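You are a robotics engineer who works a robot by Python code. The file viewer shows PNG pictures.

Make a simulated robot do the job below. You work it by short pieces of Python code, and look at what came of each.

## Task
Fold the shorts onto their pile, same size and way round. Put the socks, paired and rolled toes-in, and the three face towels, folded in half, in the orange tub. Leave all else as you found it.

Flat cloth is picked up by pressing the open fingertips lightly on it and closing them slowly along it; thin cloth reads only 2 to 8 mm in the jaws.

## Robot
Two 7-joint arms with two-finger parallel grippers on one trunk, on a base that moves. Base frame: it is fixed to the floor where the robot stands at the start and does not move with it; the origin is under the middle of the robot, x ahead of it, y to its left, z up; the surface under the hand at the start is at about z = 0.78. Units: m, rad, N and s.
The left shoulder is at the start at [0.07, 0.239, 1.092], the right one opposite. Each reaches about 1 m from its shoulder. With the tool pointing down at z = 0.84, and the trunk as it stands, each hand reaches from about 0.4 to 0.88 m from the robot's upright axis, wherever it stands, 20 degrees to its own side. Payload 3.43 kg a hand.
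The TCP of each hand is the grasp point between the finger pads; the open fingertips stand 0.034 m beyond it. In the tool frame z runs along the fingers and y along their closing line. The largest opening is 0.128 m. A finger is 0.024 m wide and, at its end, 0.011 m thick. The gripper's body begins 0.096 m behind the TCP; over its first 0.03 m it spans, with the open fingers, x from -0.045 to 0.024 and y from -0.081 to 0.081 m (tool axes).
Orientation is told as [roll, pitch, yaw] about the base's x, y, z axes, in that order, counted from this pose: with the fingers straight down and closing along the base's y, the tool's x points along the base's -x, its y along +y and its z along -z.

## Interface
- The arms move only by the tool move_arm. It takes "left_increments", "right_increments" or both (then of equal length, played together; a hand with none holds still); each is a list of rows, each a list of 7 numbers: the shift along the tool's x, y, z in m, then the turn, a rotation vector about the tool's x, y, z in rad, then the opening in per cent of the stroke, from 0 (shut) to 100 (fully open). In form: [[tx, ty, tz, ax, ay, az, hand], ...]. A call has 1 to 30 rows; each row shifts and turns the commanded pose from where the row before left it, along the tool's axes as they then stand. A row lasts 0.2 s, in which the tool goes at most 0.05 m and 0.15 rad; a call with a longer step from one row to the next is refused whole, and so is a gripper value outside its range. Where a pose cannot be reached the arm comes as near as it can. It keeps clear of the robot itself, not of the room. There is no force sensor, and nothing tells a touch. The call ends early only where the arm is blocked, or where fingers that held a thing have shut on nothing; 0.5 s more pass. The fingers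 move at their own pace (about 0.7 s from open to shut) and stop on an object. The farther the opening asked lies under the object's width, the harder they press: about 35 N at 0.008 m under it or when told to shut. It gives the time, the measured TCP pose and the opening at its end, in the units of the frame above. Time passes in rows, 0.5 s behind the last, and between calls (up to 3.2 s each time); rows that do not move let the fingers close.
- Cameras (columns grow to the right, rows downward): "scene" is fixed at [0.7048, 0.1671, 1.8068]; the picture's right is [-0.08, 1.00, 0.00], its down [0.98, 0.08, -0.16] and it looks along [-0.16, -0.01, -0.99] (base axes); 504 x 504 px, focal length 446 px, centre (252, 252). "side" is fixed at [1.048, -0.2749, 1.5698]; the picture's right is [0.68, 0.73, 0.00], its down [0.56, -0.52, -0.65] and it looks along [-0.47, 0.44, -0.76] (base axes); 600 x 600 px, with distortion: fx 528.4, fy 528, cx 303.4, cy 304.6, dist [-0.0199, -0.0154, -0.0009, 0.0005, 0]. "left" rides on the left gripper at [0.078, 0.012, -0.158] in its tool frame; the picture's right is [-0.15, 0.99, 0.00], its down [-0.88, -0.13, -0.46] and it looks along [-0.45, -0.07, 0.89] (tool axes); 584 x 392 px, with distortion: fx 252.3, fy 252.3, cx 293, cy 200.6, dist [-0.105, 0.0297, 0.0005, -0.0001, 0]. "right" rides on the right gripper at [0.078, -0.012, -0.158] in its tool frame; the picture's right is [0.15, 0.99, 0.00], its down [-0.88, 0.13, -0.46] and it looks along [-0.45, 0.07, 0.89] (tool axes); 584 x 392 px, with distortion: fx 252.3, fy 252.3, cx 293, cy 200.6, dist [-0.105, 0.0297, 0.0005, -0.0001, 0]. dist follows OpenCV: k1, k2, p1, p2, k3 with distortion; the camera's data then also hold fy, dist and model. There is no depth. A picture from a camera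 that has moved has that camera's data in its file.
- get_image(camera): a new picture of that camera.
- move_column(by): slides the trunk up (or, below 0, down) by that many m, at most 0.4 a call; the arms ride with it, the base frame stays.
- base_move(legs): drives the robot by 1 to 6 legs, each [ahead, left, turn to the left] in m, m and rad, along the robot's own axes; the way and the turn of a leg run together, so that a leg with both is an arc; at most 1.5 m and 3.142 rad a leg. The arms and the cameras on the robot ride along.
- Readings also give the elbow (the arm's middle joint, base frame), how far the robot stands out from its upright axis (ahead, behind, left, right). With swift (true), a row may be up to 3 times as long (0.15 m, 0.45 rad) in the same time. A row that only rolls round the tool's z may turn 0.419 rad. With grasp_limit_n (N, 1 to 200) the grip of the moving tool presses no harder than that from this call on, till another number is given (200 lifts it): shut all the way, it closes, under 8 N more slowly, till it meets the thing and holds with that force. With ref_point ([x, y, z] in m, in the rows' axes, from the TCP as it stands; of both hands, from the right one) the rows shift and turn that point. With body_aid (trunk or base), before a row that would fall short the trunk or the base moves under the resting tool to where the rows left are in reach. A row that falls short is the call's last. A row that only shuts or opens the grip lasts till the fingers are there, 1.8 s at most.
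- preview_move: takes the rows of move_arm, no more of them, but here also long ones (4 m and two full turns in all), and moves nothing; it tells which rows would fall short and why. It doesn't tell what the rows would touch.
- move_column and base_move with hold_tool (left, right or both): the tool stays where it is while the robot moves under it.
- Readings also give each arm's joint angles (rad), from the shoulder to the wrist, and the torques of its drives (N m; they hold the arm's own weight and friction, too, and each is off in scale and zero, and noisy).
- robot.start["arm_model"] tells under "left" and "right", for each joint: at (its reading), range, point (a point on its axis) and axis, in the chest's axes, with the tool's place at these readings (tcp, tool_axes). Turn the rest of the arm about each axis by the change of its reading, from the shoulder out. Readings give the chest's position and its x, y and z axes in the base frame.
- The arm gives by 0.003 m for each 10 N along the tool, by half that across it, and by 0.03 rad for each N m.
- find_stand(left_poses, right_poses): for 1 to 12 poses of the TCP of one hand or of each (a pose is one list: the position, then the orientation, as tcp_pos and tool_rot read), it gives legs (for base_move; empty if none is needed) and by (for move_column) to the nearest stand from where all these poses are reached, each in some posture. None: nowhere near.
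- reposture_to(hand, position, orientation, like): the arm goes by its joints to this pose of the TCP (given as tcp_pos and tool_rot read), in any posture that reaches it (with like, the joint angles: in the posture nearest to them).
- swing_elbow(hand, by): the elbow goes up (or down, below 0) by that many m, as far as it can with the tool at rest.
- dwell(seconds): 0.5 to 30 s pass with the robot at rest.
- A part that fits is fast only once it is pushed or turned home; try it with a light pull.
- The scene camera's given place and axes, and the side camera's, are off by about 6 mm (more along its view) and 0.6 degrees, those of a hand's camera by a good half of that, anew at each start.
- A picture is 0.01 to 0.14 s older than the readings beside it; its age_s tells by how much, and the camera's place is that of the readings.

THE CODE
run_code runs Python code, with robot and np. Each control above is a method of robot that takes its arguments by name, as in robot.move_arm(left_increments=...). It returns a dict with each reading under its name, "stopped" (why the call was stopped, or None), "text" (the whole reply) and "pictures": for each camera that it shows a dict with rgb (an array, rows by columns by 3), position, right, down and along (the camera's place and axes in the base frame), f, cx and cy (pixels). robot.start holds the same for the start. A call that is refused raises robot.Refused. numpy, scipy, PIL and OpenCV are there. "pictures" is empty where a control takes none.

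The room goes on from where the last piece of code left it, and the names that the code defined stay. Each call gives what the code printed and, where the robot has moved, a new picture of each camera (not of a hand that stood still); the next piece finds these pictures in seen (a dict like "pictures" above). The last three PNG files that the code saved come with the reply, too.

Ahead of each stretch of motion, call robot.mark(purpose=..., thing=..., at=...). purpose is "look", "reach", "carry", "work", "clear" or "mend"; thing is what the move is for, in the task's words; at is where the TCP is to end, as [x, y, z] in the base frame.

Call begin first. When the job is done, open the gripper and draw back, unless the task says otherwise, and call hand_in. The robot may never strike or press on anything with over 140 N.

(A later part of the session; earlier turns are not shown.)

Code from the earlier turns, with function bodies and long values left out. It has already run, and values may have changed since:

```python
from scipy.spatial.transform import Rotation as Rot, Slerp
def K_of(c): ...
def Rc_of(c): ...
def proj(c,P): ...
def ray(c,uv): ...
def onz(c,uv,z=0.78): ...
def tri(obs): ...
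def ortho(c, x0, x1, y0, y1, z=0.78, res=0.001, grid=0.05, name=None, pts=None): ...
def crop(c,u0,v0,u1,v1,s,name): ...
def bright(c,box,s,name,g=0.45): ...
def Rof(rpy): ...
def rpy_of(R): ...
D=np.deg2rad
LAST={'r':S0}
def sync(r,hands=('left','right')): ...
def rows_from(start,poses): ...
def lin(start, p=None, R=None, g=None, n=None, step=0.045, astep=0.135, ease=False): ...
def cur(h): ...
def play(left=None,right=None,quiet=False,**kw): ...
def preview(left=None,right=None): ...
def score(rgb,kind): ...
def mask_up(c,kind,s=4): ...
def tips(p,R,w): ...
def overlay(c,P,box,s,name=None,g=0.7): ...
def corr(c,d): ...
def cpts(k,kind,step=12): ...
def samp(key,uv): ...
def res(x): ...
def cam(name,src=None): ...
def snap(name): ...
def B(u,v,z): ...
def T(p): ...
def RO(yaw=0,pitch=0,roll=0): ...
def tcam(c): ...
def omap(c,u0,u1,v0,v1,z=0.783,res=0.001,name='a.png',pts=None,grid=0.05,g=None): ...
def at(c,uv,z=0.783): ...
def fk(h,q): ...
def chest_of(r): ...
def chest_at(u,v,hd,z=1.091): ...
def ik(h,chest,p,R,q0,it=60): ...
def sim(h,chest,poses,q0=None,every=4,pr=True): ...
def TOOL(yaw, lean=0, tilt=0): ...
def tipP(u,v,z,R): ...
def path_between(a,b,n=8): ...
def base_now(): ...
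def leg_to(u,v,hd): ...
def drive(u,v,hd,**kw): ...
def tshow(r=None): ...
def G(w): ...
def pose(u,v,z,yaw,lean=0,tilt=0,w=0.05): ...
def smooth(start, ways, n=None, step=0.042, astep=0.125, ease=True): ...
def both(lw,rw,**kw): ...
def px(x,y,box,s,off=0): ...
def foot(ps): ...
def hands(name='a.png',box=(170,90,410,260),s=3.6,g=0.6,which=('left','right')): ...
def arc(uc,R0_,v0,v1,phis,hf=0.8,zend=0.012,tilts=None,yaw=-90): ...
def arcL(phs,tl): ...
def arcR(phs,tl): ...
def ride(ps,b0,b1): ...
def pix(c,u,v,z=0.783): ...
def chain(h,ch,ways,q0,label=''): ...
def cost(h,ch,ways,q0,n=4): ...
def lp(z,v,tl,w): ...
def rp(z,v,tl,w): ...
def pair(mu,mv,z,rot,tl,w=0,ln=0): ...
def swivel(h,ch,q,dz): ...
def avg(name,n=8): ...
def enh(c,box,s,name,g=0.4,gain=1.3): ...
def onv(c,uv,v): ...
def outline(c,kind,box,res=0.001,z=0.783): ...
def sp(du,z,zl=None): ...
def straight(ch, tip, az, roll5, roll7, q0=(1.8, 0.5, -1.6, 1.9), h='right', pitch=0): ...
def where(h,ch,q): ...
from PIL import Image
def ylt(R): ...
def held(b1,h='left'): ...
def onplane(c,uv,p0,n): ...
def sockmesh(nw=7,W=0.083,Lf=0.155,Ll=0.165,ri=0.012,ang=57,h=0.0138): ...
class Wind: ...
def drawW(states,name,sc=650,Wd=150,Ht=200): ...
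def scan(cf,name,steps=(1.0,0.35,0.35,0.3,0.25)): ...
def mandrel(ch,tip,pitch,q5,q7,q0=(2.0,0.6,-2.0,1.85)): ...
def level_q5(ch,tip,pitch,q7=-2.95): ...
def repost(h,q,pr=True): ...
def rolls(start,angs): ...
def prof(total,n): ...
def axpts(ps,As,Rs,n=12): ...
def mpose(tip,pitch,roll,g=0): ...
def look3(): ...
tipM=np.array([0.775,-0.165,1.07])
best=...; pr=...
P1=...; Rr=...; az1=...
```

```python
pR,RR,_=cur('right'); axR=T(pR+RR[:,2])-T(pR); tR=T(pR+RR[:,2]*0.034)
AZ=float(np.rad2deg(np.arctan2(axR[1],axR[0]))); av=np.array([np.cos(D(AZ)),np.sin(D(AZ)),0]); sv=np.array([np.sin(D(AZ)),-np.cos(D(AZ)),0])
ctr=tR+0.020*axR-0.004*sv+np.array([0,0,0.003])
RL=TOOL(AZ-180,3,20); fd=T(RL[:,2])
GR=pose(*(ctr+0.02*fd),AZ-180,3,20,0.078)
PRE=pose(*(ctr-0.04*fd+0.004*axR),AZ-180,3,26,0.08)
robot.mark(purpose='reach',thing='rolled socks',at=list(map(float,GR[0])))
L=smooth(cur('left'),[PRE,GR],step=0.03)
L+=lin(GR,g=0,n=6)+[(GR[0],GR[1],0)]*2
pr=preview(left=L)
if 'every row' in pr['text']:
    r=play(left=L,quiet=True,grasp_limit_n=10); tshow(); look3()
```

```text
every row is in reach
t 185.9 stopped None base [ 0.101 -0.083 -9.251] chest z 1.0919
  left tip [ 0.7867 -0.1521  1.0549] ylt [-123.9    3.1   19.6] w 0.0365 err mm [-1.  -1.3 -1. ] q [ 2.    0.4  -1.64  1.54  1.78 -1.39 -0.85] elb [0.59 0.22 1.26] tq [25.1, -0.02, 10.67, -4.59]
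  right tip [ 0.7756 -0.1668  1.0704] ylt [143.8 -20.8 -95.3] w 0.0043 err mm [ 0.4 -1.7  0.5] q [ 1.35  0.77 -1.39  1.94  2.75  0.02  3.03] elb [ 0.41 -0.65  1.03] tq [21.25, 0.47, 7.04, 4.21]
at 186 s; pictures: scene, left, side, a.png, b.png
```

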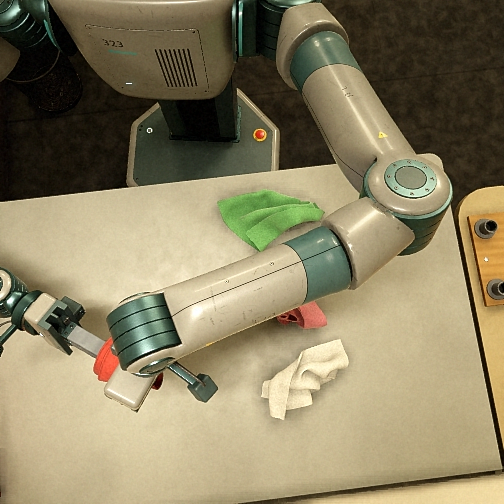

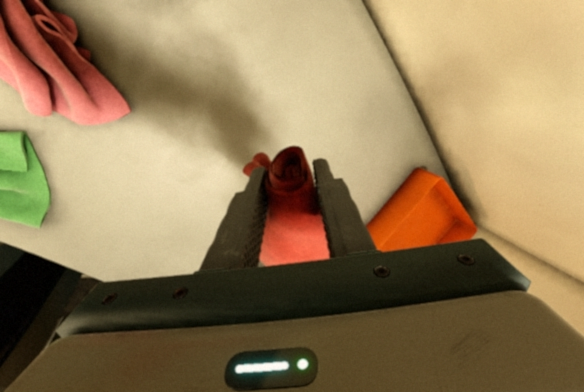

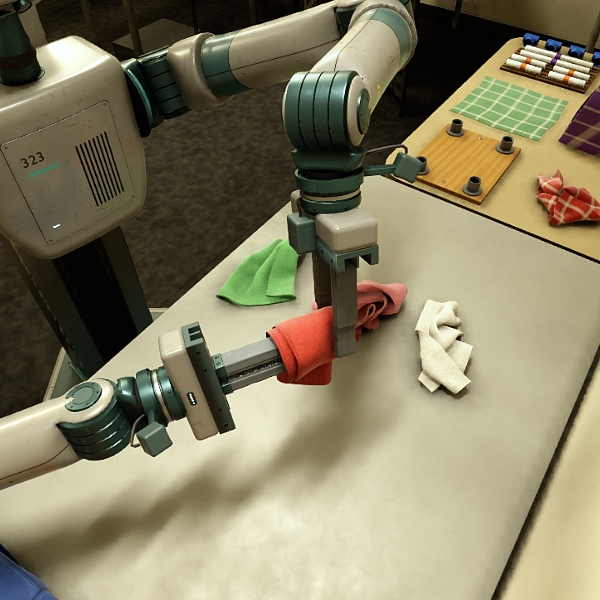

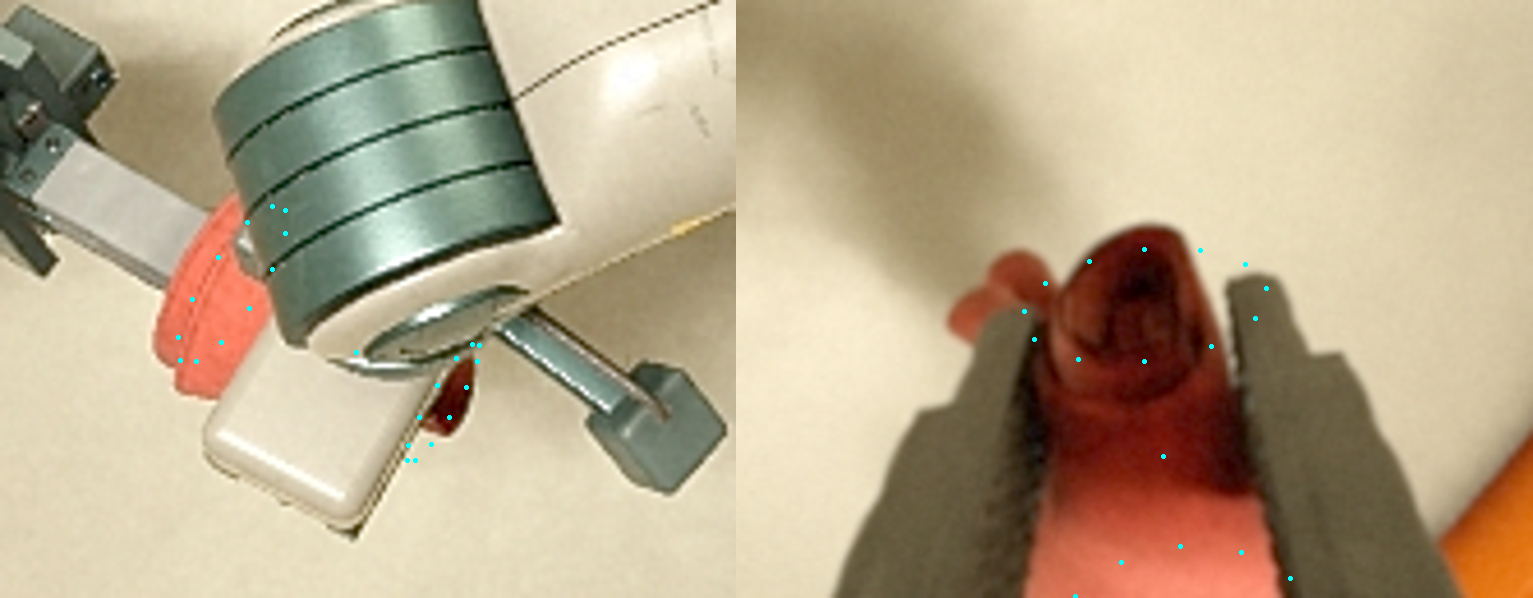

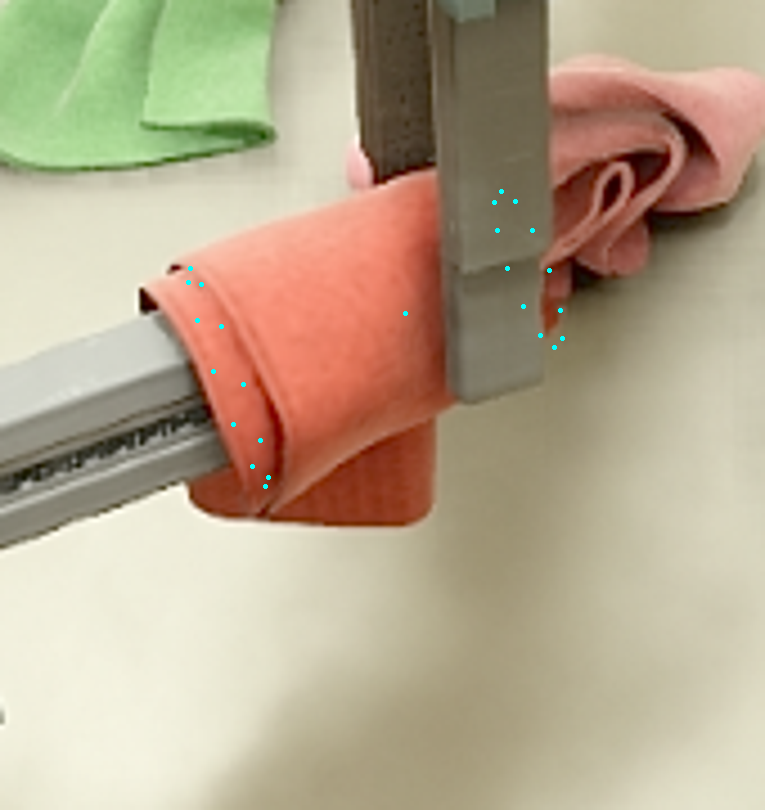

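```python
robot.mark(purpose='clear',thing='rolled socks (drawing the fingers out)',at=list(map(float,cur('right')[0]-0.09*cur('right')[1][:,2])))
p,R,g=cur('right')
Rr=[(p,R,G(0.009))]*3+lin((p,R,G(0.009)),p=p-0.012*R[:,2],R=R@Rot.from_rotvec([0,0,-0.03]).as_matrix(),n=5)
Rr+=[Rr[-1]]*2
pr=preview(right=Rr)
if 'every row' in pr['text']:
    r=play(right=Rr,quiet=True); tshow(); look3()
```

```text
every row is in reach
t 188.9 stopped None base [ 0.101 -0.083 -9.251] chest z 1.0919
  left tip [ 0.7867 -0.1528  1.0551] ylt [-124.     2.9   19.8] w 0.0217 err mm [-1.2 -2.  -0.9] q [ 2.    0.4  -1.64  1.54  1.78 -1.39 -0.85] elb [0.59 0.22 1.26] tq [25.52, 1.01, 9.87, -4.66]
  right tip [ 0.7685 -0.1754  1.0685] ylt [143.9 -22.3 -95.3] w 0.0086 err mm [ 0.  -0.4 -0.4] q [ 1.34  0.8  -1.37  1.96  2.74  0.    3.01] elb [ 0.4  -0.66  1.02] tq [20.64, 2.67, 7.53, 3.52]
at 189 s; pictures: scene, right, left, side, a.png, b.png
```

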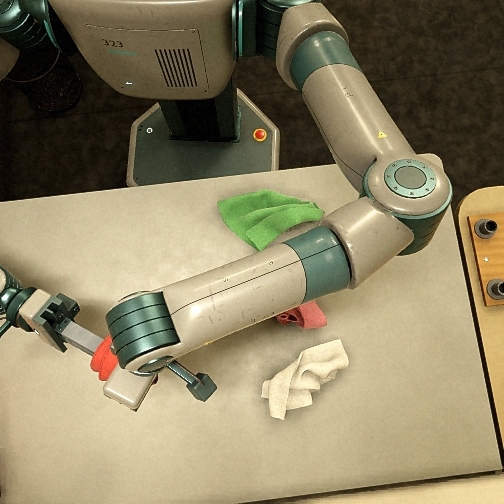

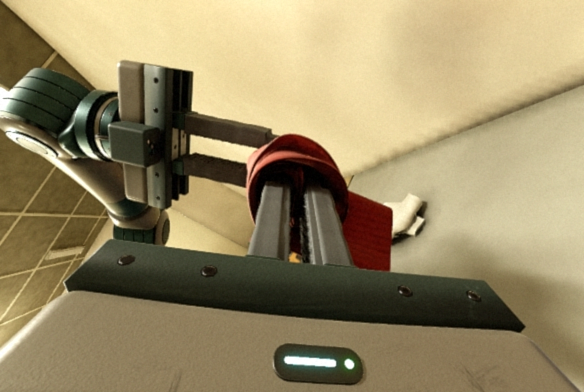

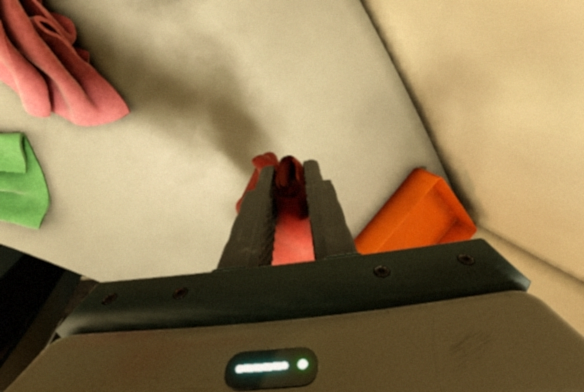

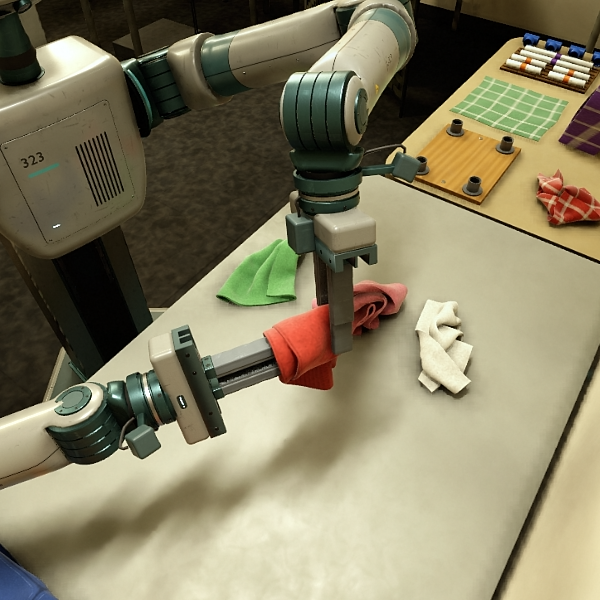

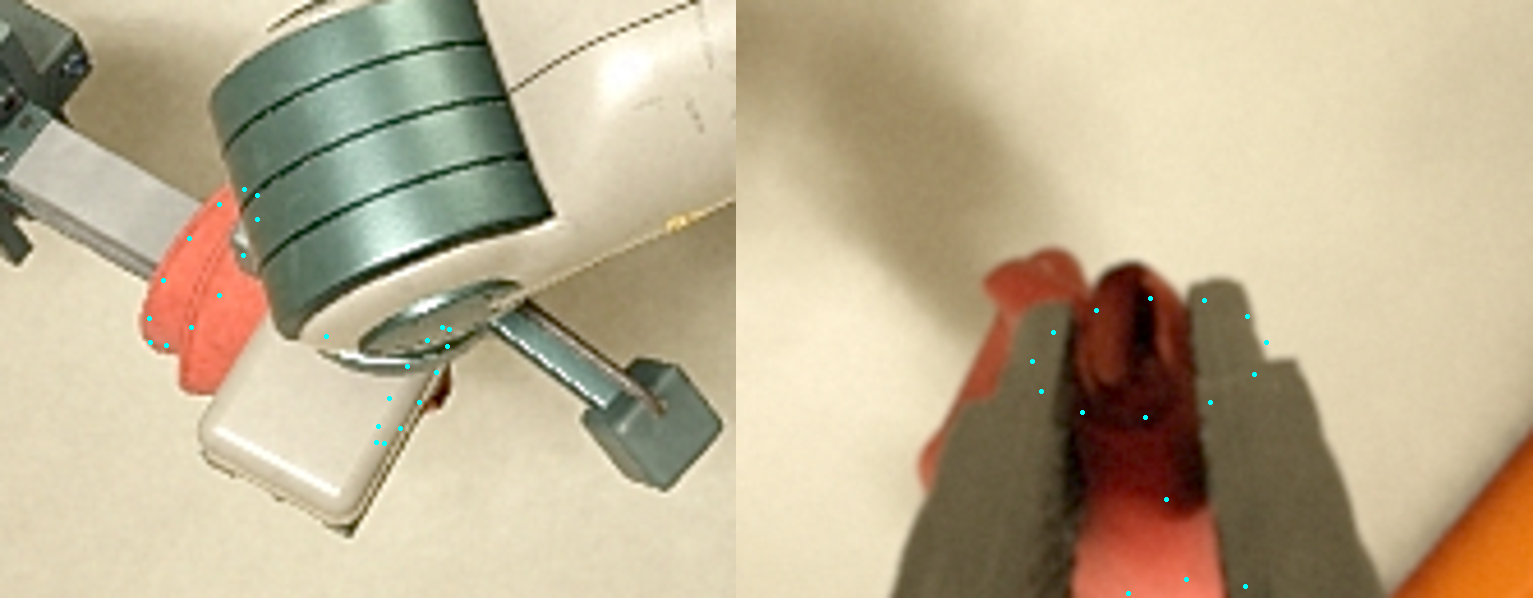

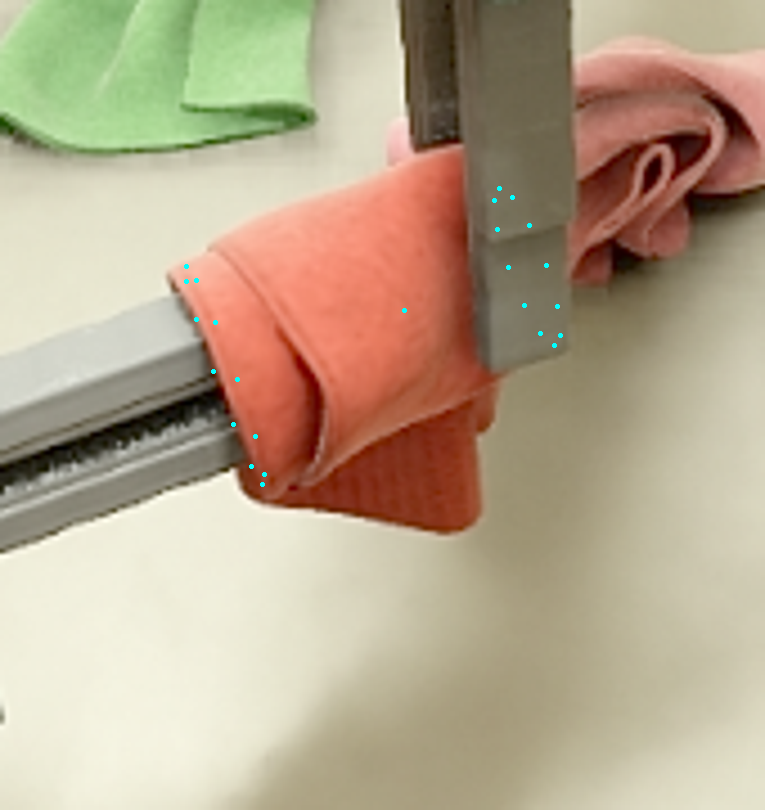

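```python
p,R,g=cur('right')
Rr=[(p,R,g)]*2+lin((p,R,g),p=p-0.018*R[:,2],R=R@Rot.from_rotvec([0,0,-0.03]).as_matrix(),n=6)
pr=preview(right=Rr)
if 'every row' in pr['text']:
    r=play(left=[cur('left')],right=Rr,quiet=True,grasp_limit_n=18); tshow(); look3()
```

```text
every row is in reach
t 192.1 stopped None base [ 0.101 -0.083 -9.251] chest z 1.0915
  left tip [ 0.788  -0.1518  1.0555] ylt [-123.8    3.1   20. ] w 0.0163 err mm [ 0.1 -0.9 -0.5] q [ 2.02  0.41 -1.66  1.54  1.79 -1.37 -0.85] elb [0.59 0.23 1.26] tq [24.25, 0.72, 9.56, -3.79]
  right tip [ 0.7575 -0.1902  1.0681] ylt [143.7 -23.7 -95.6] w 0.0086 err mm [-1.  -0.3  0.6] q [ 1.31  0.84 -1.35  1.98  2.73 -0.02  3.  ] elb [ 0.38 -0.67  1.02] tq [20.91, 2.8, 7.95, 1.76]
at 192 s; pictures: scene, right, left, side, a.png, b.png
```

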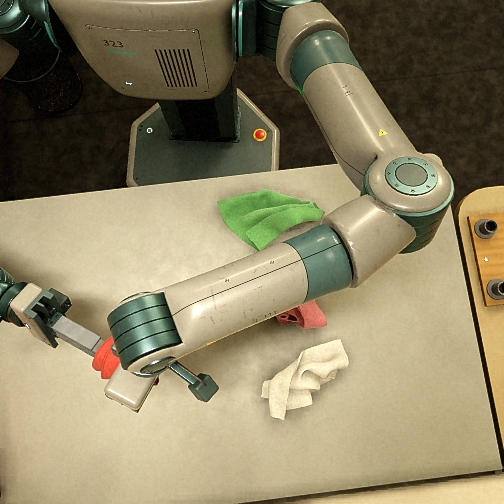

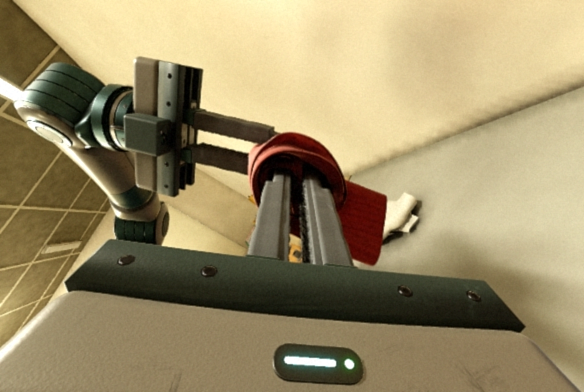

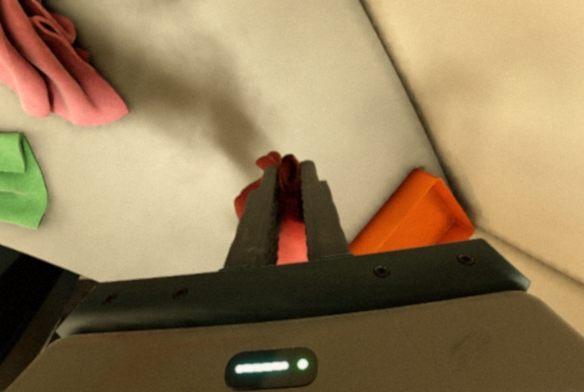

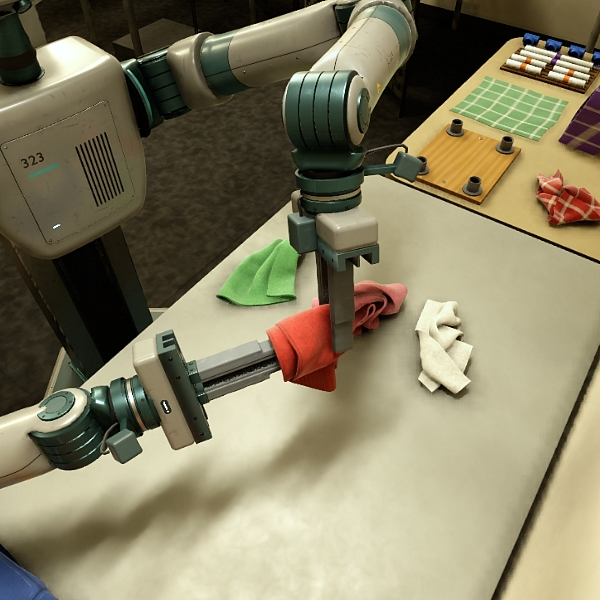

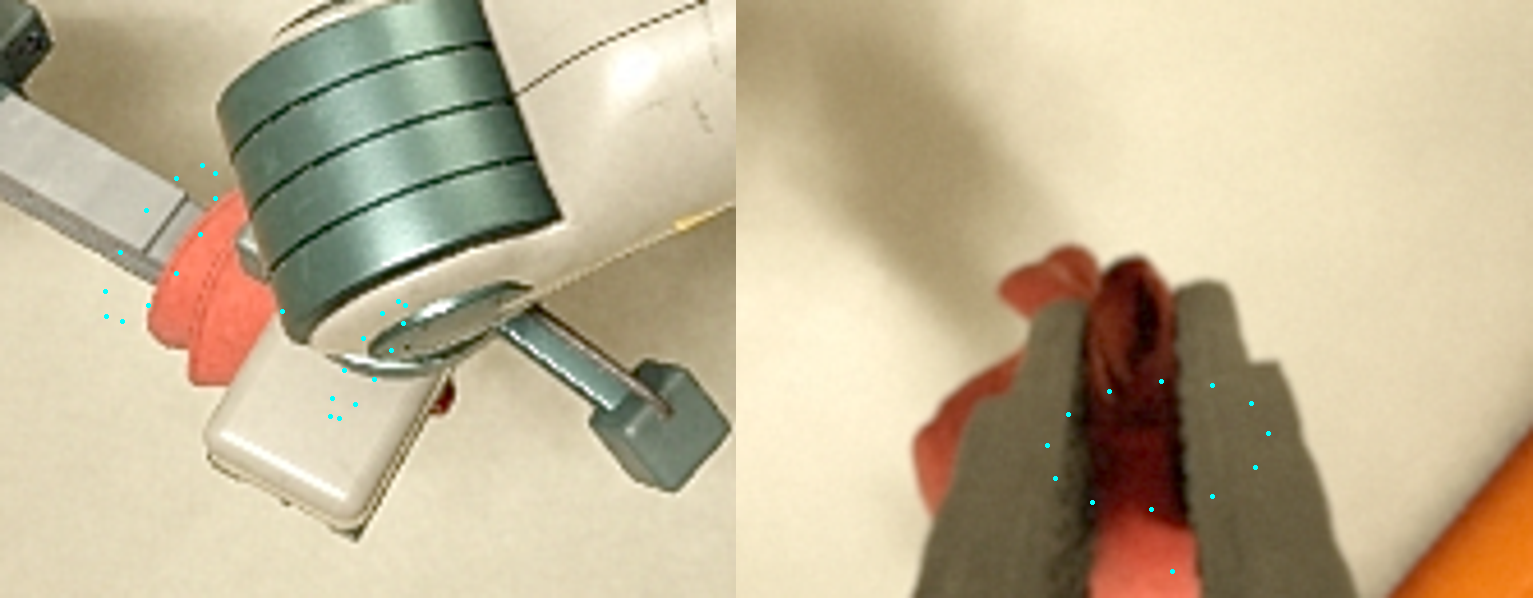

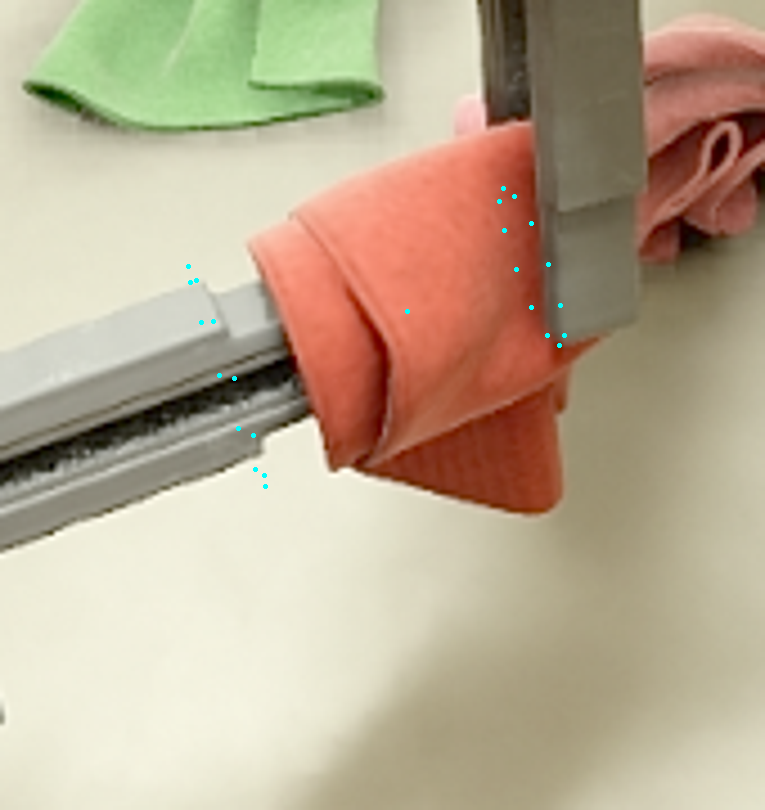

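```python
cs=avg('side',8); cc=avg('scene',8)
enh(cs,(205,220,325,320),8,'a.png',g=0.8,gain=1.2)
enh(cc,(210,180,335,262),8,'b.png',g=0.8,gain=1.2)
a=overlay(cc,None,(250,328,360,428),7,g=1.6); b=overlay(cs,None,(400,290,490,400),6.364,g=1.3)
h=min(a.height,b.height); Image.fromarray(np.hstack([np.array(a)[:h],np.array(b)[:h]])).save('c.png')
```

```text
at 192 s; pictures: a.png, b.png, c.png
```

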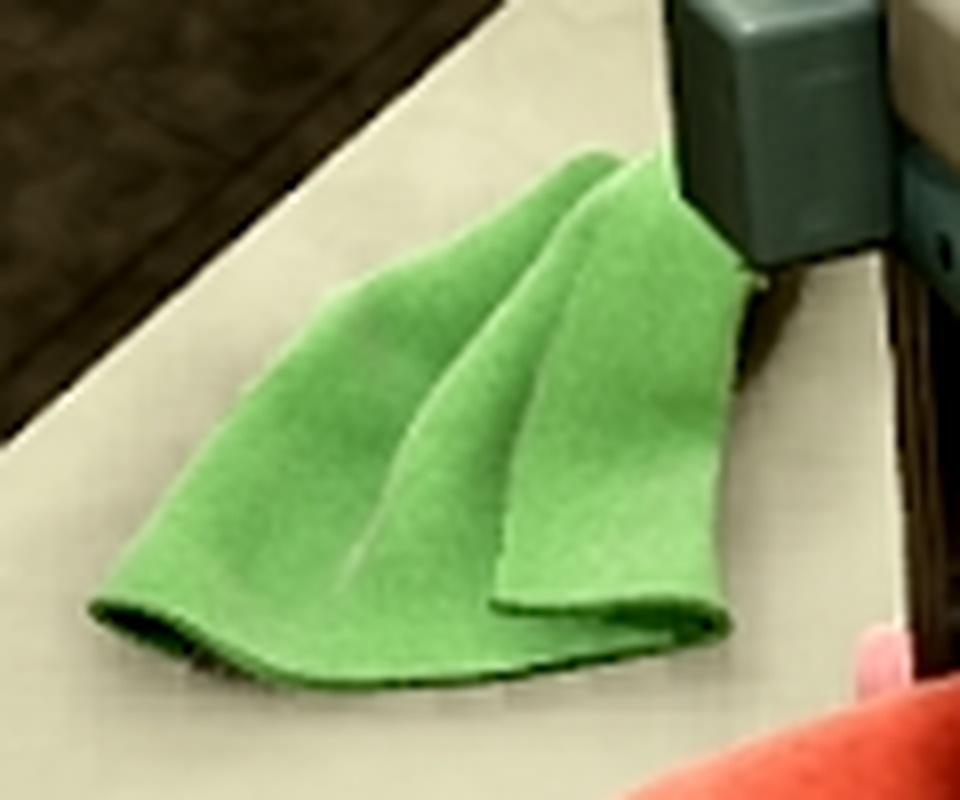

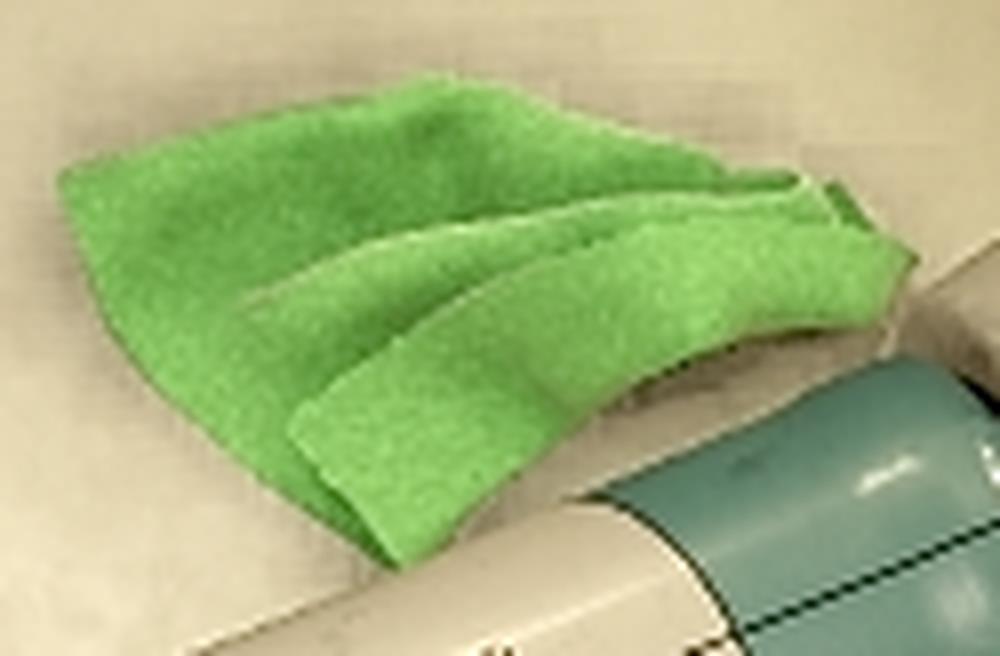

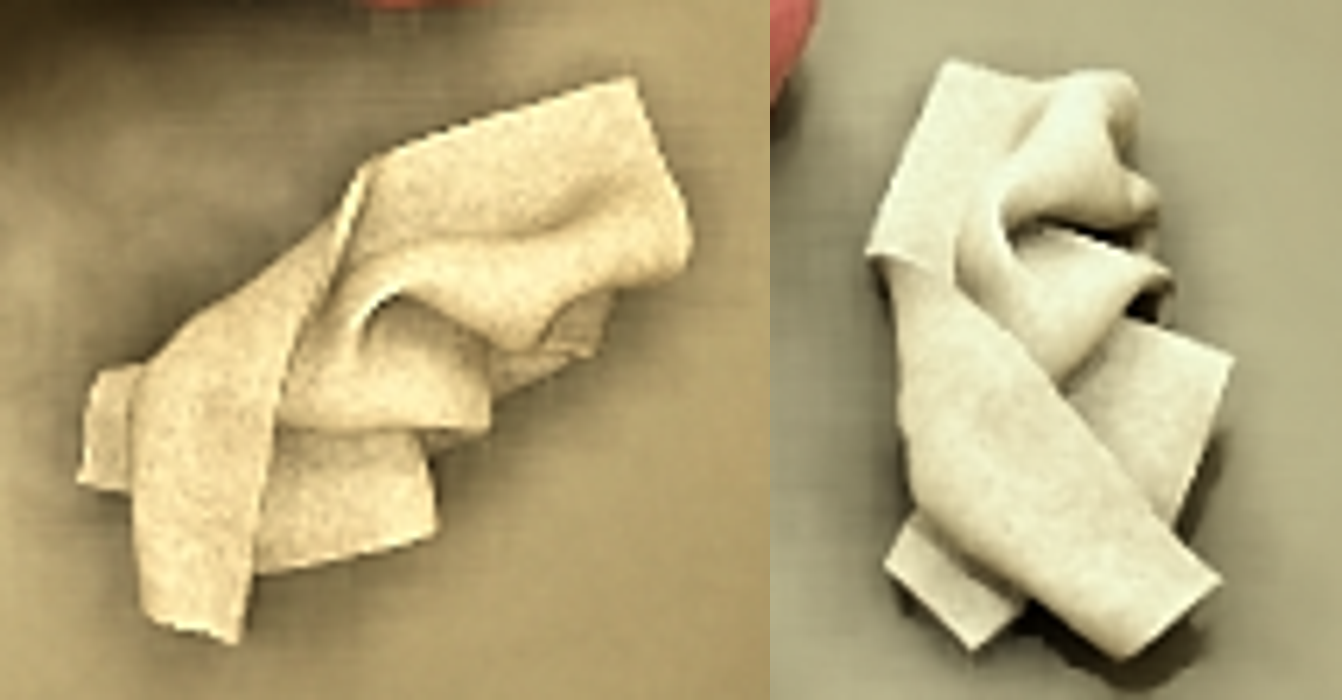

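```python
TA=D(6.5); tp=np.array([np.cos(TA),np.sin(TA),0]); tq=np.array([-np.sin(TA),np.cos(TA),0]); TC=np.array([0.893,-0.717,0])
def tub(p,q,z): return TC+p*tp+q*tq+np.array([0,0,z])   # p depth from centre, q left of centre
ql=np.array(LAST['r']['left_joint angles'])
for bs in [(0.28,-0.18,-28),(0.27,-0.27,-25),(0.24,-0.33,-18)]:
    ch=chest_at(*bs); print('base',bs)
    st=ride(cur('left'),base_now(),bs); t0=T(st[0]); print(' ride',t0.round(2))
    for nm,y1,tl,qq in [('B',-83.5,12,0.09),('B-',-263.5,-25,0.02),('B+',96.5,-25,0.02)]:
        y0=-124+bs[2]+9; ym=(y0+y1)/2
        e=tub(0.105,qq,0.805)
        ways=[pose(*((t0+e)/2+[0,0,0.03]),ym,5,0,0),pose(*(e+[-0.05,0,0.08]),y1,5,tl*0.6,0),pose(*e,y1,8,tl,0)]
        chain('left',ch,ways,ql,nm)
```

```text
base (0.28, -0.18, -28)
 ride [ 0.9  -0.45  1.09]
   B left [ 0.95 -0.53  1.01] err 0.0 [ 1.86  0.05 -1.75  0.82  1.95 -1.58 -0.73] elb [ 0.82 -0.21  1.21] wr [ 0.95 -0.51  1.25]
   B left [ 0.93 -0.61  0.92] err 0.0 [ 1.76 -0.15 -1.88  0.69  1.84 -1.4  -0.15] elb [ 0.78 -0.28  1.16] wr [ 0.9  -0.6   1.15]
   B left [ 0.98 -0.61  0.84] err 0.0002 [ 1.64 -0.15 -1.94  0.63  1.75 -1.23 -0.17] elb [ 0.78 -0.28  1.11] wr [ 0.93 -0.59  1.07]
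   B- left [ 0.95 -0.57  1.01] err 0.0147 [ 1.78 -0.26 -1.57  0.2   1.71 -1.81 -2.58] elb [ 0.74 -0.31  1.18] wr [ 0.96 -0.57  1.24]
   B- left [ 0.94 -0.69  0.92] err 0.0973 [ 1.79 -0.28 -2.02  0.67  1.76 -1.38 -2.98] elb [ 0.75 -0.32  1.14] wr [ 0.84 -0.64  1.14]
   B- left [ 0.98 -0.69  0.84] err 0.0961 [ 1.7  -0.36 -2.3   0.62  1.75 -1.21 -2.98] elb [ 0.73 -0.34  1.1 ] wr [ 0.83 -0.65  1.04]
   B+ left [ 0.95 -0.57  1.01] err 0.0001 [ 1.89 -0.09 -1.89  0.67  1.97 -1.55  0.8 ] elb [ 0.78 -0.26  1.22] wr [ 0.93 -0.56  1.25]
   B+ left [ 0.94 -0.69  0.92] err 0.0542 [ 1.64 -0.38 -1.57  0.31  1.33 -1.54  2.86] elb [ 0.71 -0.35  1.12] wr [ 0.86 -0.65  1.14]
   B+ left [ 0.98 -0.69  0.84] err 0.0689 [ 1.5  -0.38 -1.57  0.3   1.06 -1.41  2.88] elb [ 0.71 -0.35  1.07] wr [ 0.87 -0.65  1.05]
base (0.27, -0.27, -25)
 ride [ 0.91 -0.51  1.09]
   B left [ 0.95 -0.56  1.01] err 0.0 [ 1.87  0.14 -1.75  0.98  1.95 -1.56 -0.69] elb [ 0.82 -0.23  1.22] wr [ 0.96 -0.54  1.25]
   B left [ 0.93 -0.61  0.92] err 0.0 [ 1.82  0.05 -1.89  1.07  1.81 -1.34 -0.03] elb [ 0.81 -0.27  1.19] wr [ 0.9  -0.6   1.15]
   B left [ 0.98 -0.61  0.84] err 0.0002 [ 1.7   0.05 -1.96  1.02  1.69 -1.17 -0.04] elb [ 0.82 -0.27  1.14] wr [ 0.93 -0.59  1.07]
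   B- left [ 0.95 -0.6   1.01] err 0.0001 [ 1.8  -0.16 -1.68  0.4   1.85 -1.8  -2.52] elb [ 0.77 -0.35  1.19] wr [ 0.97 -0.61  1.25]
   B- left [ 0.94 -0.69  0.92] err 0.1124 [ 1.7  -0.1  -1.65  0.81  1.41 -1.59 -2.98] elb [ 0.77 -0.34  1.18] wr [ 0.89 -0.65  1.16]
   B- left [ 0.98 -0.69  0.84] err 0.0712 [ 1.64 -0.24 -1.99  0.75  1.41 -1.39 -2.98] elb [ 0.75 -0.38  1.15] wr [ 0.86 -0.68  1.04]
   B+ left [ 0.95 -0.6   1.01] err 0.0 [ 1.92  0.01 -1.89  0.88  1.98 -1.51  0.87] elb [ 0.79 -0.28  1.23] wr [ 0.93 -0.59  1.25]
   B+ left [ 0.94 -0.69  0.92] err 0.0048 [ 1.65 -0.38 -1.57  0.32  1.35 -1.62  2.8 ] elb [ 0.71 -0.42  1.12] wr [ 0.88 -0.71  1.14]
   B+ left [ 0.98 -0.69  0.84] err 0.0195 [ 1.5  -0.38 -1.57  0.31  1.07 -1.48  2.82] elb [ 0.71 -0.42  1.07] wr [ 0.88 -0.71  1.05]
base (0.24, -0.33, -18)
 ride [ 0.9  -0.49  1.09]
   B left [ 0.95 -0.55  1.01] err 0.0 [ 1.87  0.1  -1.74  0.93  1.95 -1.57 -0.76] elb [ 0.78 -0.24  1.21] wr [ 0.95 -0.53  1.25]
   B left [ 0.93 -0.61  0.92] err 0.0 [ 1.8  -0.   -1.87  1.02  1.82 -1.34 -0.16] elb [ 0.77 -0.28  1.18] wr [ 0.9  -0.6   1.15]
   B left [ 0.98 -0.61  0.84] err 0.0002 [ 1.68 -0.   -1.93  0.95  1.7  -1.17 -0.18] elb [ 0.78 -0.29  1.13] wr [ 0.93 -0.59  1.07]
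   B- left [ 0.95 -0.59  1.01] err 0.0002 [ 1.8  -0.24 -1.69  0.26  1.84 -1.82 -2.63] elb [ 0.72 -0.38  1.18] wr [ 0.97 -0.6   1.25]
   B- left [ 0.94 -0.69  0.92] err 0.1441 [ 1.72 -0.1  -1.67  0.86  1.41 -1.55 -2.98] elb [ 0.75 -0.33  1.19] wr [ 0.89 -0.63  1.16]
   B- left [ 0.98 -0.69  0.84] err 0.0817 [ 1.66 -0.26 -2.02  0.81  1.4  -1.34 -2.98] elb [ 0.72 -0.38  1.15] wr [ 0.85 -0.68  1.04]
   B+ left [ 0.95 -0.59  1.01] err 0.0 [ 1.92 -0.02 -1.88  0.85  1.98 -1.51  0.82] elb [ 0.76 -0.29  1.23] wr [ 0.93 -0.58  1.25]
   B+ left [ 0.94 -0.69  0.92] err 0.0079 [ 1.65 -0.38 -1.57  0.39  1.35 -1.6   2.75] elb [ 0.69 -0.42  1.12] wr [ 0.88 -0.71  1.14]
   B+ left [ 0.98 -0.69  0.84] err 0.0235 [ 1.5  -0.38 -1.57  0.38  1.06 -1.45  2.77] elb [ 0.69 -0.42  1.07] wr [ 0.88 -0.7   1.05]
at 192 s; pictures: none, as the robot has not moved
```

```python
p,R,g=cur('right')
w1=(p-0.045*R[:,2],R@Rot.from_rotvec([0,0,-0.08]).as_matrix(),g)
w2=(p-0.15*R[:,2]+B(*(0.03*sv))-B(0,0,0),R@Rot.from_rotvec([0,0,-0.7]).as_matrix(),G(0.04))
Rr=lin((p,R,g),*w1,n=4)+smooth(w1,[w2],astep=0.14)
robot.mark(purpose='clear',thing='rolled socks',at=list(map(float,w2[0])))
pr=preview(right=Rr)
if 'every row' in pr['text']:
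    r=play(right=Rr,quiet=True); tshow()
    cs=avg('side',4); enh(cs,(250,280,380,410),6.5,'a.png',g=0.6,gain=1.25)
    cr=avg('right',4); enh(cr,(200,40,420,220),4,'b.png',g=0.6,gain=1.25)
```

```text
every row is in reach
t 195.8 stopped None base [ 0.101 -0.083 -9.251] chest z 1.0915
  left tip [ 0.7881 -0.152   1.0554] ylt [-123.8    3.    20. ] w 0.0163 err mm [ 0.1 -1.2 -0.6] q [ 2.02  0.4  -1.66  1.54  1.78 -1.37 -0.85] elb [0.59 0.22 1.26] tq [24.68, -0.65, 10.06, -3.65]
  right tip [ 0.6986 -0.331   1.0547] ylt [ 136.4  -63.7 -100.6] w 0.0406 err mm [-1.5 -0.3  0.6] q [ 0.88  1.08 -0.83  2.01  2.54 -0.38  2.44] elb [ 0.26 -0.72  0.97] tq [17.02, 10.21, 6.88, 3.24]
at 196 s; pictures: scene, right, side, a.png, b.png
```

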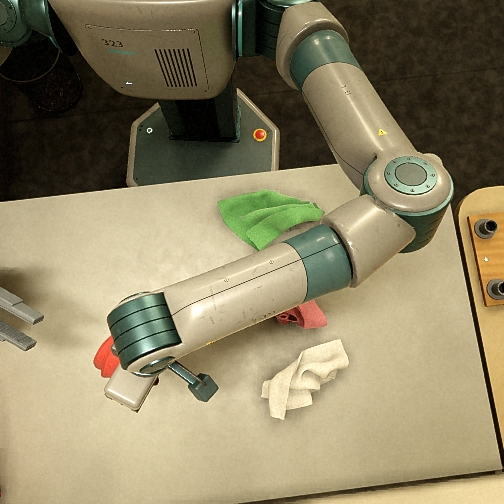

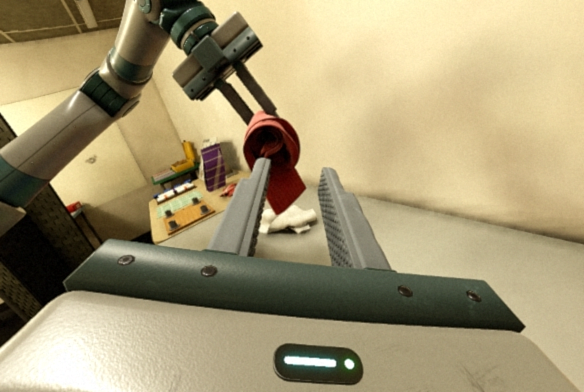

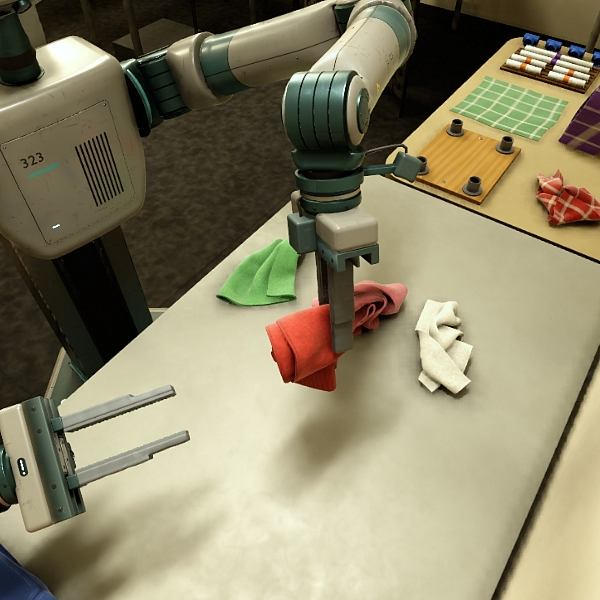

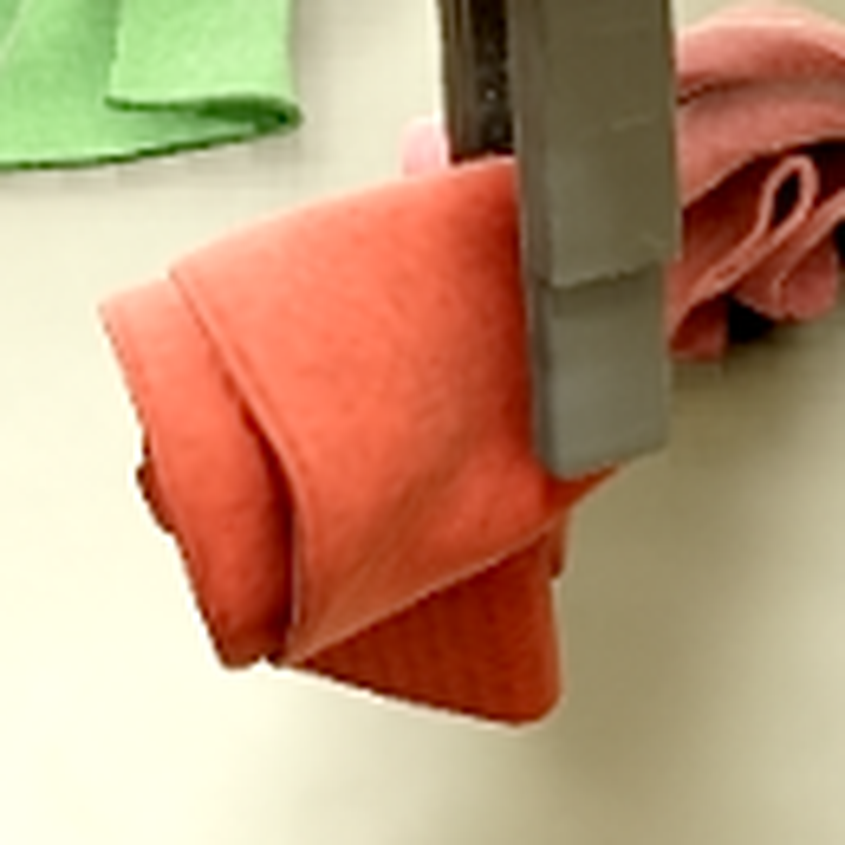

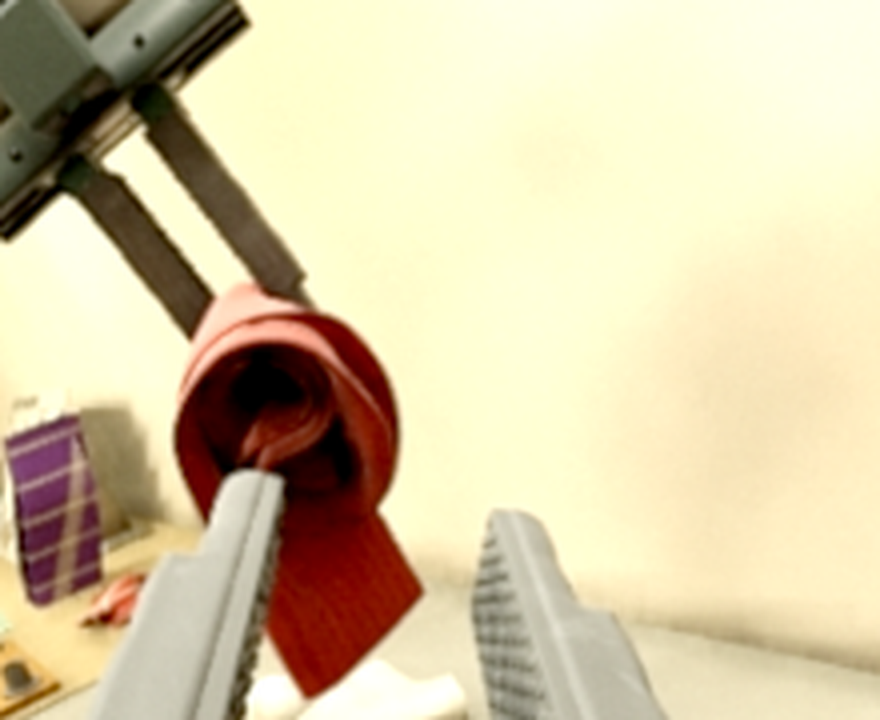

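```python
pL,RL,_=cur('left'); tipB=pL+RL[:,2]*0.034
def inL(p): 
    d=T(p)-T(tipB); return 'a %.3f s %.3f z %.3f'%(d@av,d@sv,d[2])
p,e=tri([(cs,(333.5,390.5)),(cr,(305.5,188))]); print('cuff tip corner',inL(p),e)
for nm,uv,a in [('cuff base corner',(277.5,214),-0.075),('big end left',(244,147),-0.085),('big end right',(299,147),-0.075),('big end top',(268,125),-0.085),('big end bottom',(280,169),-0.08)]:
    p=onplane(cr,uv,T(tipB)+a*av,av); print(nm,inL(B(*p)))
ch=chest_of(LAST['r']); qr=np.array(LAST['r']['right_joint angles'])
SBr=pose(0.60,-0.31,1.03,-100,0,22,0.06)
qS,e,pts=ik('right',ch,SBr[0],SBr[1],np.array([1.9,0.9,-1.6,2.0,-1.6,1.5,-0.6])); print(qS.round(2),e,pts[3].round(2))
Q=(0.28,-0.18,-28); print('elbow at Q',where('right',chest_at(*Q),qS)['elb'],where('right',chest_at(*Q),qS)['tip'])
for s in np.linspace(0,1,9):
    w=where('right',ch,qr+(qS-qr)*s); print(round(s,2),w['tip'],w['z'],w['elb'],'d roll %.2f'%np.linalg.norm(w['tip']-(T(tipB)-0.05*av)))
```

```text
cuff tip corner a -0.011 s 0.018 z -0.081 [0.001, 0.001]
cuff base corner a -0.075 s -0.026 z -0.085
big end left a -0.085 s -0.034 z 0.020
big end right a -0.075 s 0.031 z -0.003
big end top a -0.085 s 0.004 z 0.036
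big end bottom a -0.080 s -0.000 z -0.022
[ 2.03  0.66 -1.54  2.19 -1.48  1.61 -0.02] 9.682518280144043e-05 [ 0.41 -0.62  1.25]
elbow at Q [ 0.4  -0.79  1.25] [ 0.682 -0.558  1.032]
0.0 [ 0.694 -0.332  1.057] [0.558 0.825 0.085] [ 0.26 -0.72  0.97] d roll 0.15
0.12 [ 0.74  -0.329  1.113] [0.681 0.711 0.172] [ 0.29 -0.71  0.98] d roll 0.15
0.25 [ 0.729 -0.305  1.212] [0.613 0.674 0.412] [ 0.32 -0.71  1.  ] d roll 0.19
0.38 [ 0.648 -0.249  1.293] [0.308 0.751 0.584] [ 0.35 -0.69  1.03] d roll 0.27
0.5 [ 0.529 -0.183  1.299] [-0.119  0.869  0.48 ] [ 0.38 -0.68  1.07] d roll 0.34
0.62 [ 0.433 -0.141  1.217] [-0.44   0.896  0.055] [ 0.4  -0.67  1.11] d roll 0.37
0.75 [ 0.416 -0.154  1.094] [-0.452  0.73  -0.513] [ 0.41 -0.65  1.15] d roll 0.35
0.88 [ 0.487 -0.22   1.01 ] [-0.123  0.372 -0.92 ] [ 0.41 -0.64  1.2 ] d roll 0.28
1.0 [ 0.6  -0.31  1.03] [ 0.369 -0.065 -0.927] [ 0.41 -0.62  1.25] d roll 0.20
at 196 s; pictures: none, as the robot has not moved
```

```python
robot.mark(purpose='carry',thing='rolled socks',at=list(map(float,B(*tub(0.10,0.09,0.84)))))
Rr=rolls(cur('right'),np.r_[-0.25,[-0.41]*14,-0.293])
tL=T(tipB)
L=smooth(cur('left'),[pose(tL[0]-0.01,tL[1]+0.02,tL[2]-0.02,-64.7,5,18,0)],n=len(Rr))
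pr=preview(left=L,right=Rr)
if 'every row' in pr['text']:
    r=play(left=L,right=Rr,quiet=True); tshow()
    if r['right_joint angles'][4]<0.0:
        Rr=smooth(cur('right'),[SBr],astep=0.14); print(len(Rr))
        pr=preview(right=Rr)
        if 'every row' in pr['text']: r=play(right=Rr,quiet=True); tshow()
```

```text
right hand would fall short: row 16 (row 16: joint 7 at its end (1 is at the shoulder); short by 0.0 m and 0.209 rad; another posture of the arm reaches the last pose; with body_aid the robot looks for a place from which the rows are in reach)
at 196 s; pictures: scene, side
```

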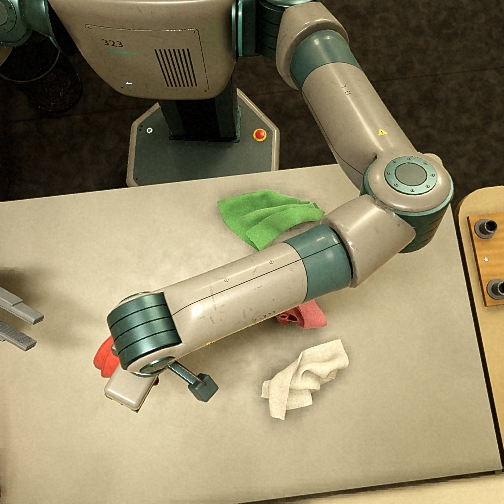

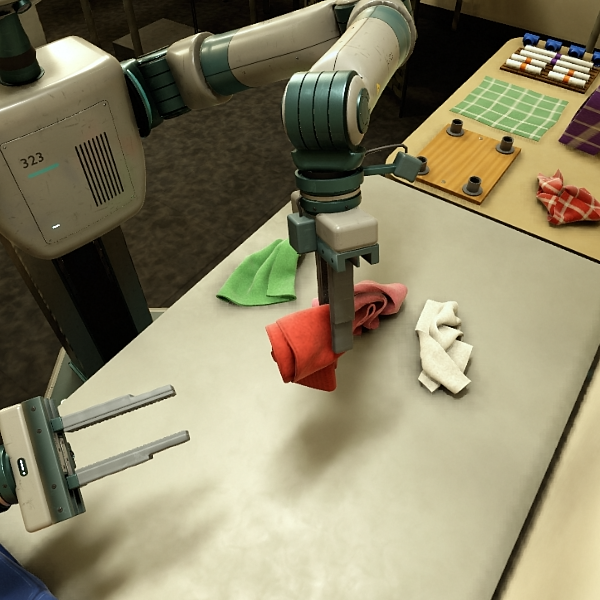

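```python
for qS in [np.array([1.85,0.75,-1.45,2.25,-1.55,0.95,-0.1]),np.array([1.8,0.7,-1.4,2.25,-1.5,1.05,-0.1]),np.array([1.7,0.65,-1.3,2.2,-1.45,1.1,-0.1])]:
    w=where('right',ch,qS); wq=where('right',chest_at(*Q),qS); print(w['tip'],w['z'],w['x'],w['elb'],'| at Q',wq['tip'],wq['elb'])
    P=np.array([T(where('right',ch,qr+(qS-qr)*s)['p']) for s in np.linspace(0,1,21)]); d=P[-1]-P[0]; t=np.clip((P-P[0])@d/(d@d),0,1)
    print('  max off line %.3f'%np.linalg.norm(P-P[0]-t[:,None]*d,axis=1).max(),'min to roll %.3f'%min(np.linalg.norm(where('right',ch,qr+(qS-qr)*s)['tip']-(T(tipB)-0.06*av)) for s in np.linspace(0,1,21)))
```

```text
[ 0.608 -0.164  1.047] [ 0.392  0.599 -0.699] [-0.13  0.79  0.6 ] [ 0.41 -0.65  1.19] | at Q [ 0.738 -0.423  1.048] [ 0.39 -0.81  1.19]
  max off line 0.172 min to roll 0.129
[ 0.588 -0.155  1.025] [ 0.312  0.568 -0.762] [-0.11  0.82  0.56] [ 0.43 -0.63  1.17] | at Q [ 0.721 -0.408  1.027] [ 0.41 -0.81  1.18]
  max off line 0.194 min to roll 0.129
[ 0.585 -0.135  1.023] [ 0.236  0.608 -0.758] [-0.07  0.79  0.61] [ 0.45 -0.62  1.15] | at Q [ 0.725 -0.388  1.025] [ 0.44 -0.8   1.15]
  max off line 0.201 min to roll 0.130
at 196 s; pictures: none, as the robot has not moved
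```

```python
qS=np.array([1.85,0.88,-1.45,2.2,-1.55,0.8,-0.15])
w=where('right',ch,qS); print(w['tip'],w['z'],w['elb'])
robot.mark(purpose='clear',thing='rolled socks',at=list(map(float,SBr[0])))
try:
    r=repost('right',qS)
    if r['right_joint angles'][4]<0:
        robot.mark(purpose='carry',thing='rolled socks',at=list(map(float,B(*tub(0.10,0.09,0.84)))))
        L,Rr=both([pose(tL[0]-0.01,tL[1]+0.02,tL[2]-0.02,-64.7,5,18,0)],[SBr])
        pr=preview(left=L,right=Rr)
        if 'every row' in pr['text']: r=play(left=L,right=Rr,quiet=True); tshow()
except robot.Refused as e: print('refused',e)
```

```text
[ 0.649 -0.206  1.091] [ 0.501  0.662 -0.557] [ 0.37 -0.68  1.18]
t 202.7 stopped None base [ 0.101 -0.083 -9.251] chest z 1.0915
  left tip [ 0.7881 -0.1518  1.0554] ylt [-123.8    3.    20. ] w 0.0163 err mm [ 0.2 -1.  -0.6] q [ 2.02  0.4  -1.66  1.54  1.78 -1.37 -0.85] elb [0.59 0.22 1.26] tq [24.46, 0.0, 9.78, -3.68]
  right tip [ 0.649  -0.2057  1.091 ] ylt [-80.3 -45.5  37.3] w 0.0406 err mm [0. 0. 0.] q [ 1.84  0.89 -1.43  2.21 -1.56  0.81 -0.14] elb [ 0.36 -0.68  1.18] tq [19.1, -2.51, 6.76, -2.59]
every row is in reach
t 205.5 stopped None base [ 0.101 -0.083 -9.251] chest z 1.0918
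  left tip [ 0.7782 -0.1314  1.0357] ylt [-65.    5.   18.2] w 0.0161 err mm [ 0.2 -0.5 -0.3] q [ 2.12  0.28 -1.83  1.55  1.76 -1.48  0.24] elb [0.58 0.18 1.3 ] tq [23.67, 1.26, 9.08, -4.95]
  right tip [ 0.5999 -0.3098  1.0307] ylt [-100.1   -0.    21.9] w 0.0605 err mm [-0.   0.2  0.7] q [ 2.14  0.67 -1.66  2.2  -1.44  1.51 -0.03] elb [ 0.39 -0.61  1.28] tq [18.97, -2.11, 5.78, -3.82]
at 206 s; pictures: scene, right, left, side
```

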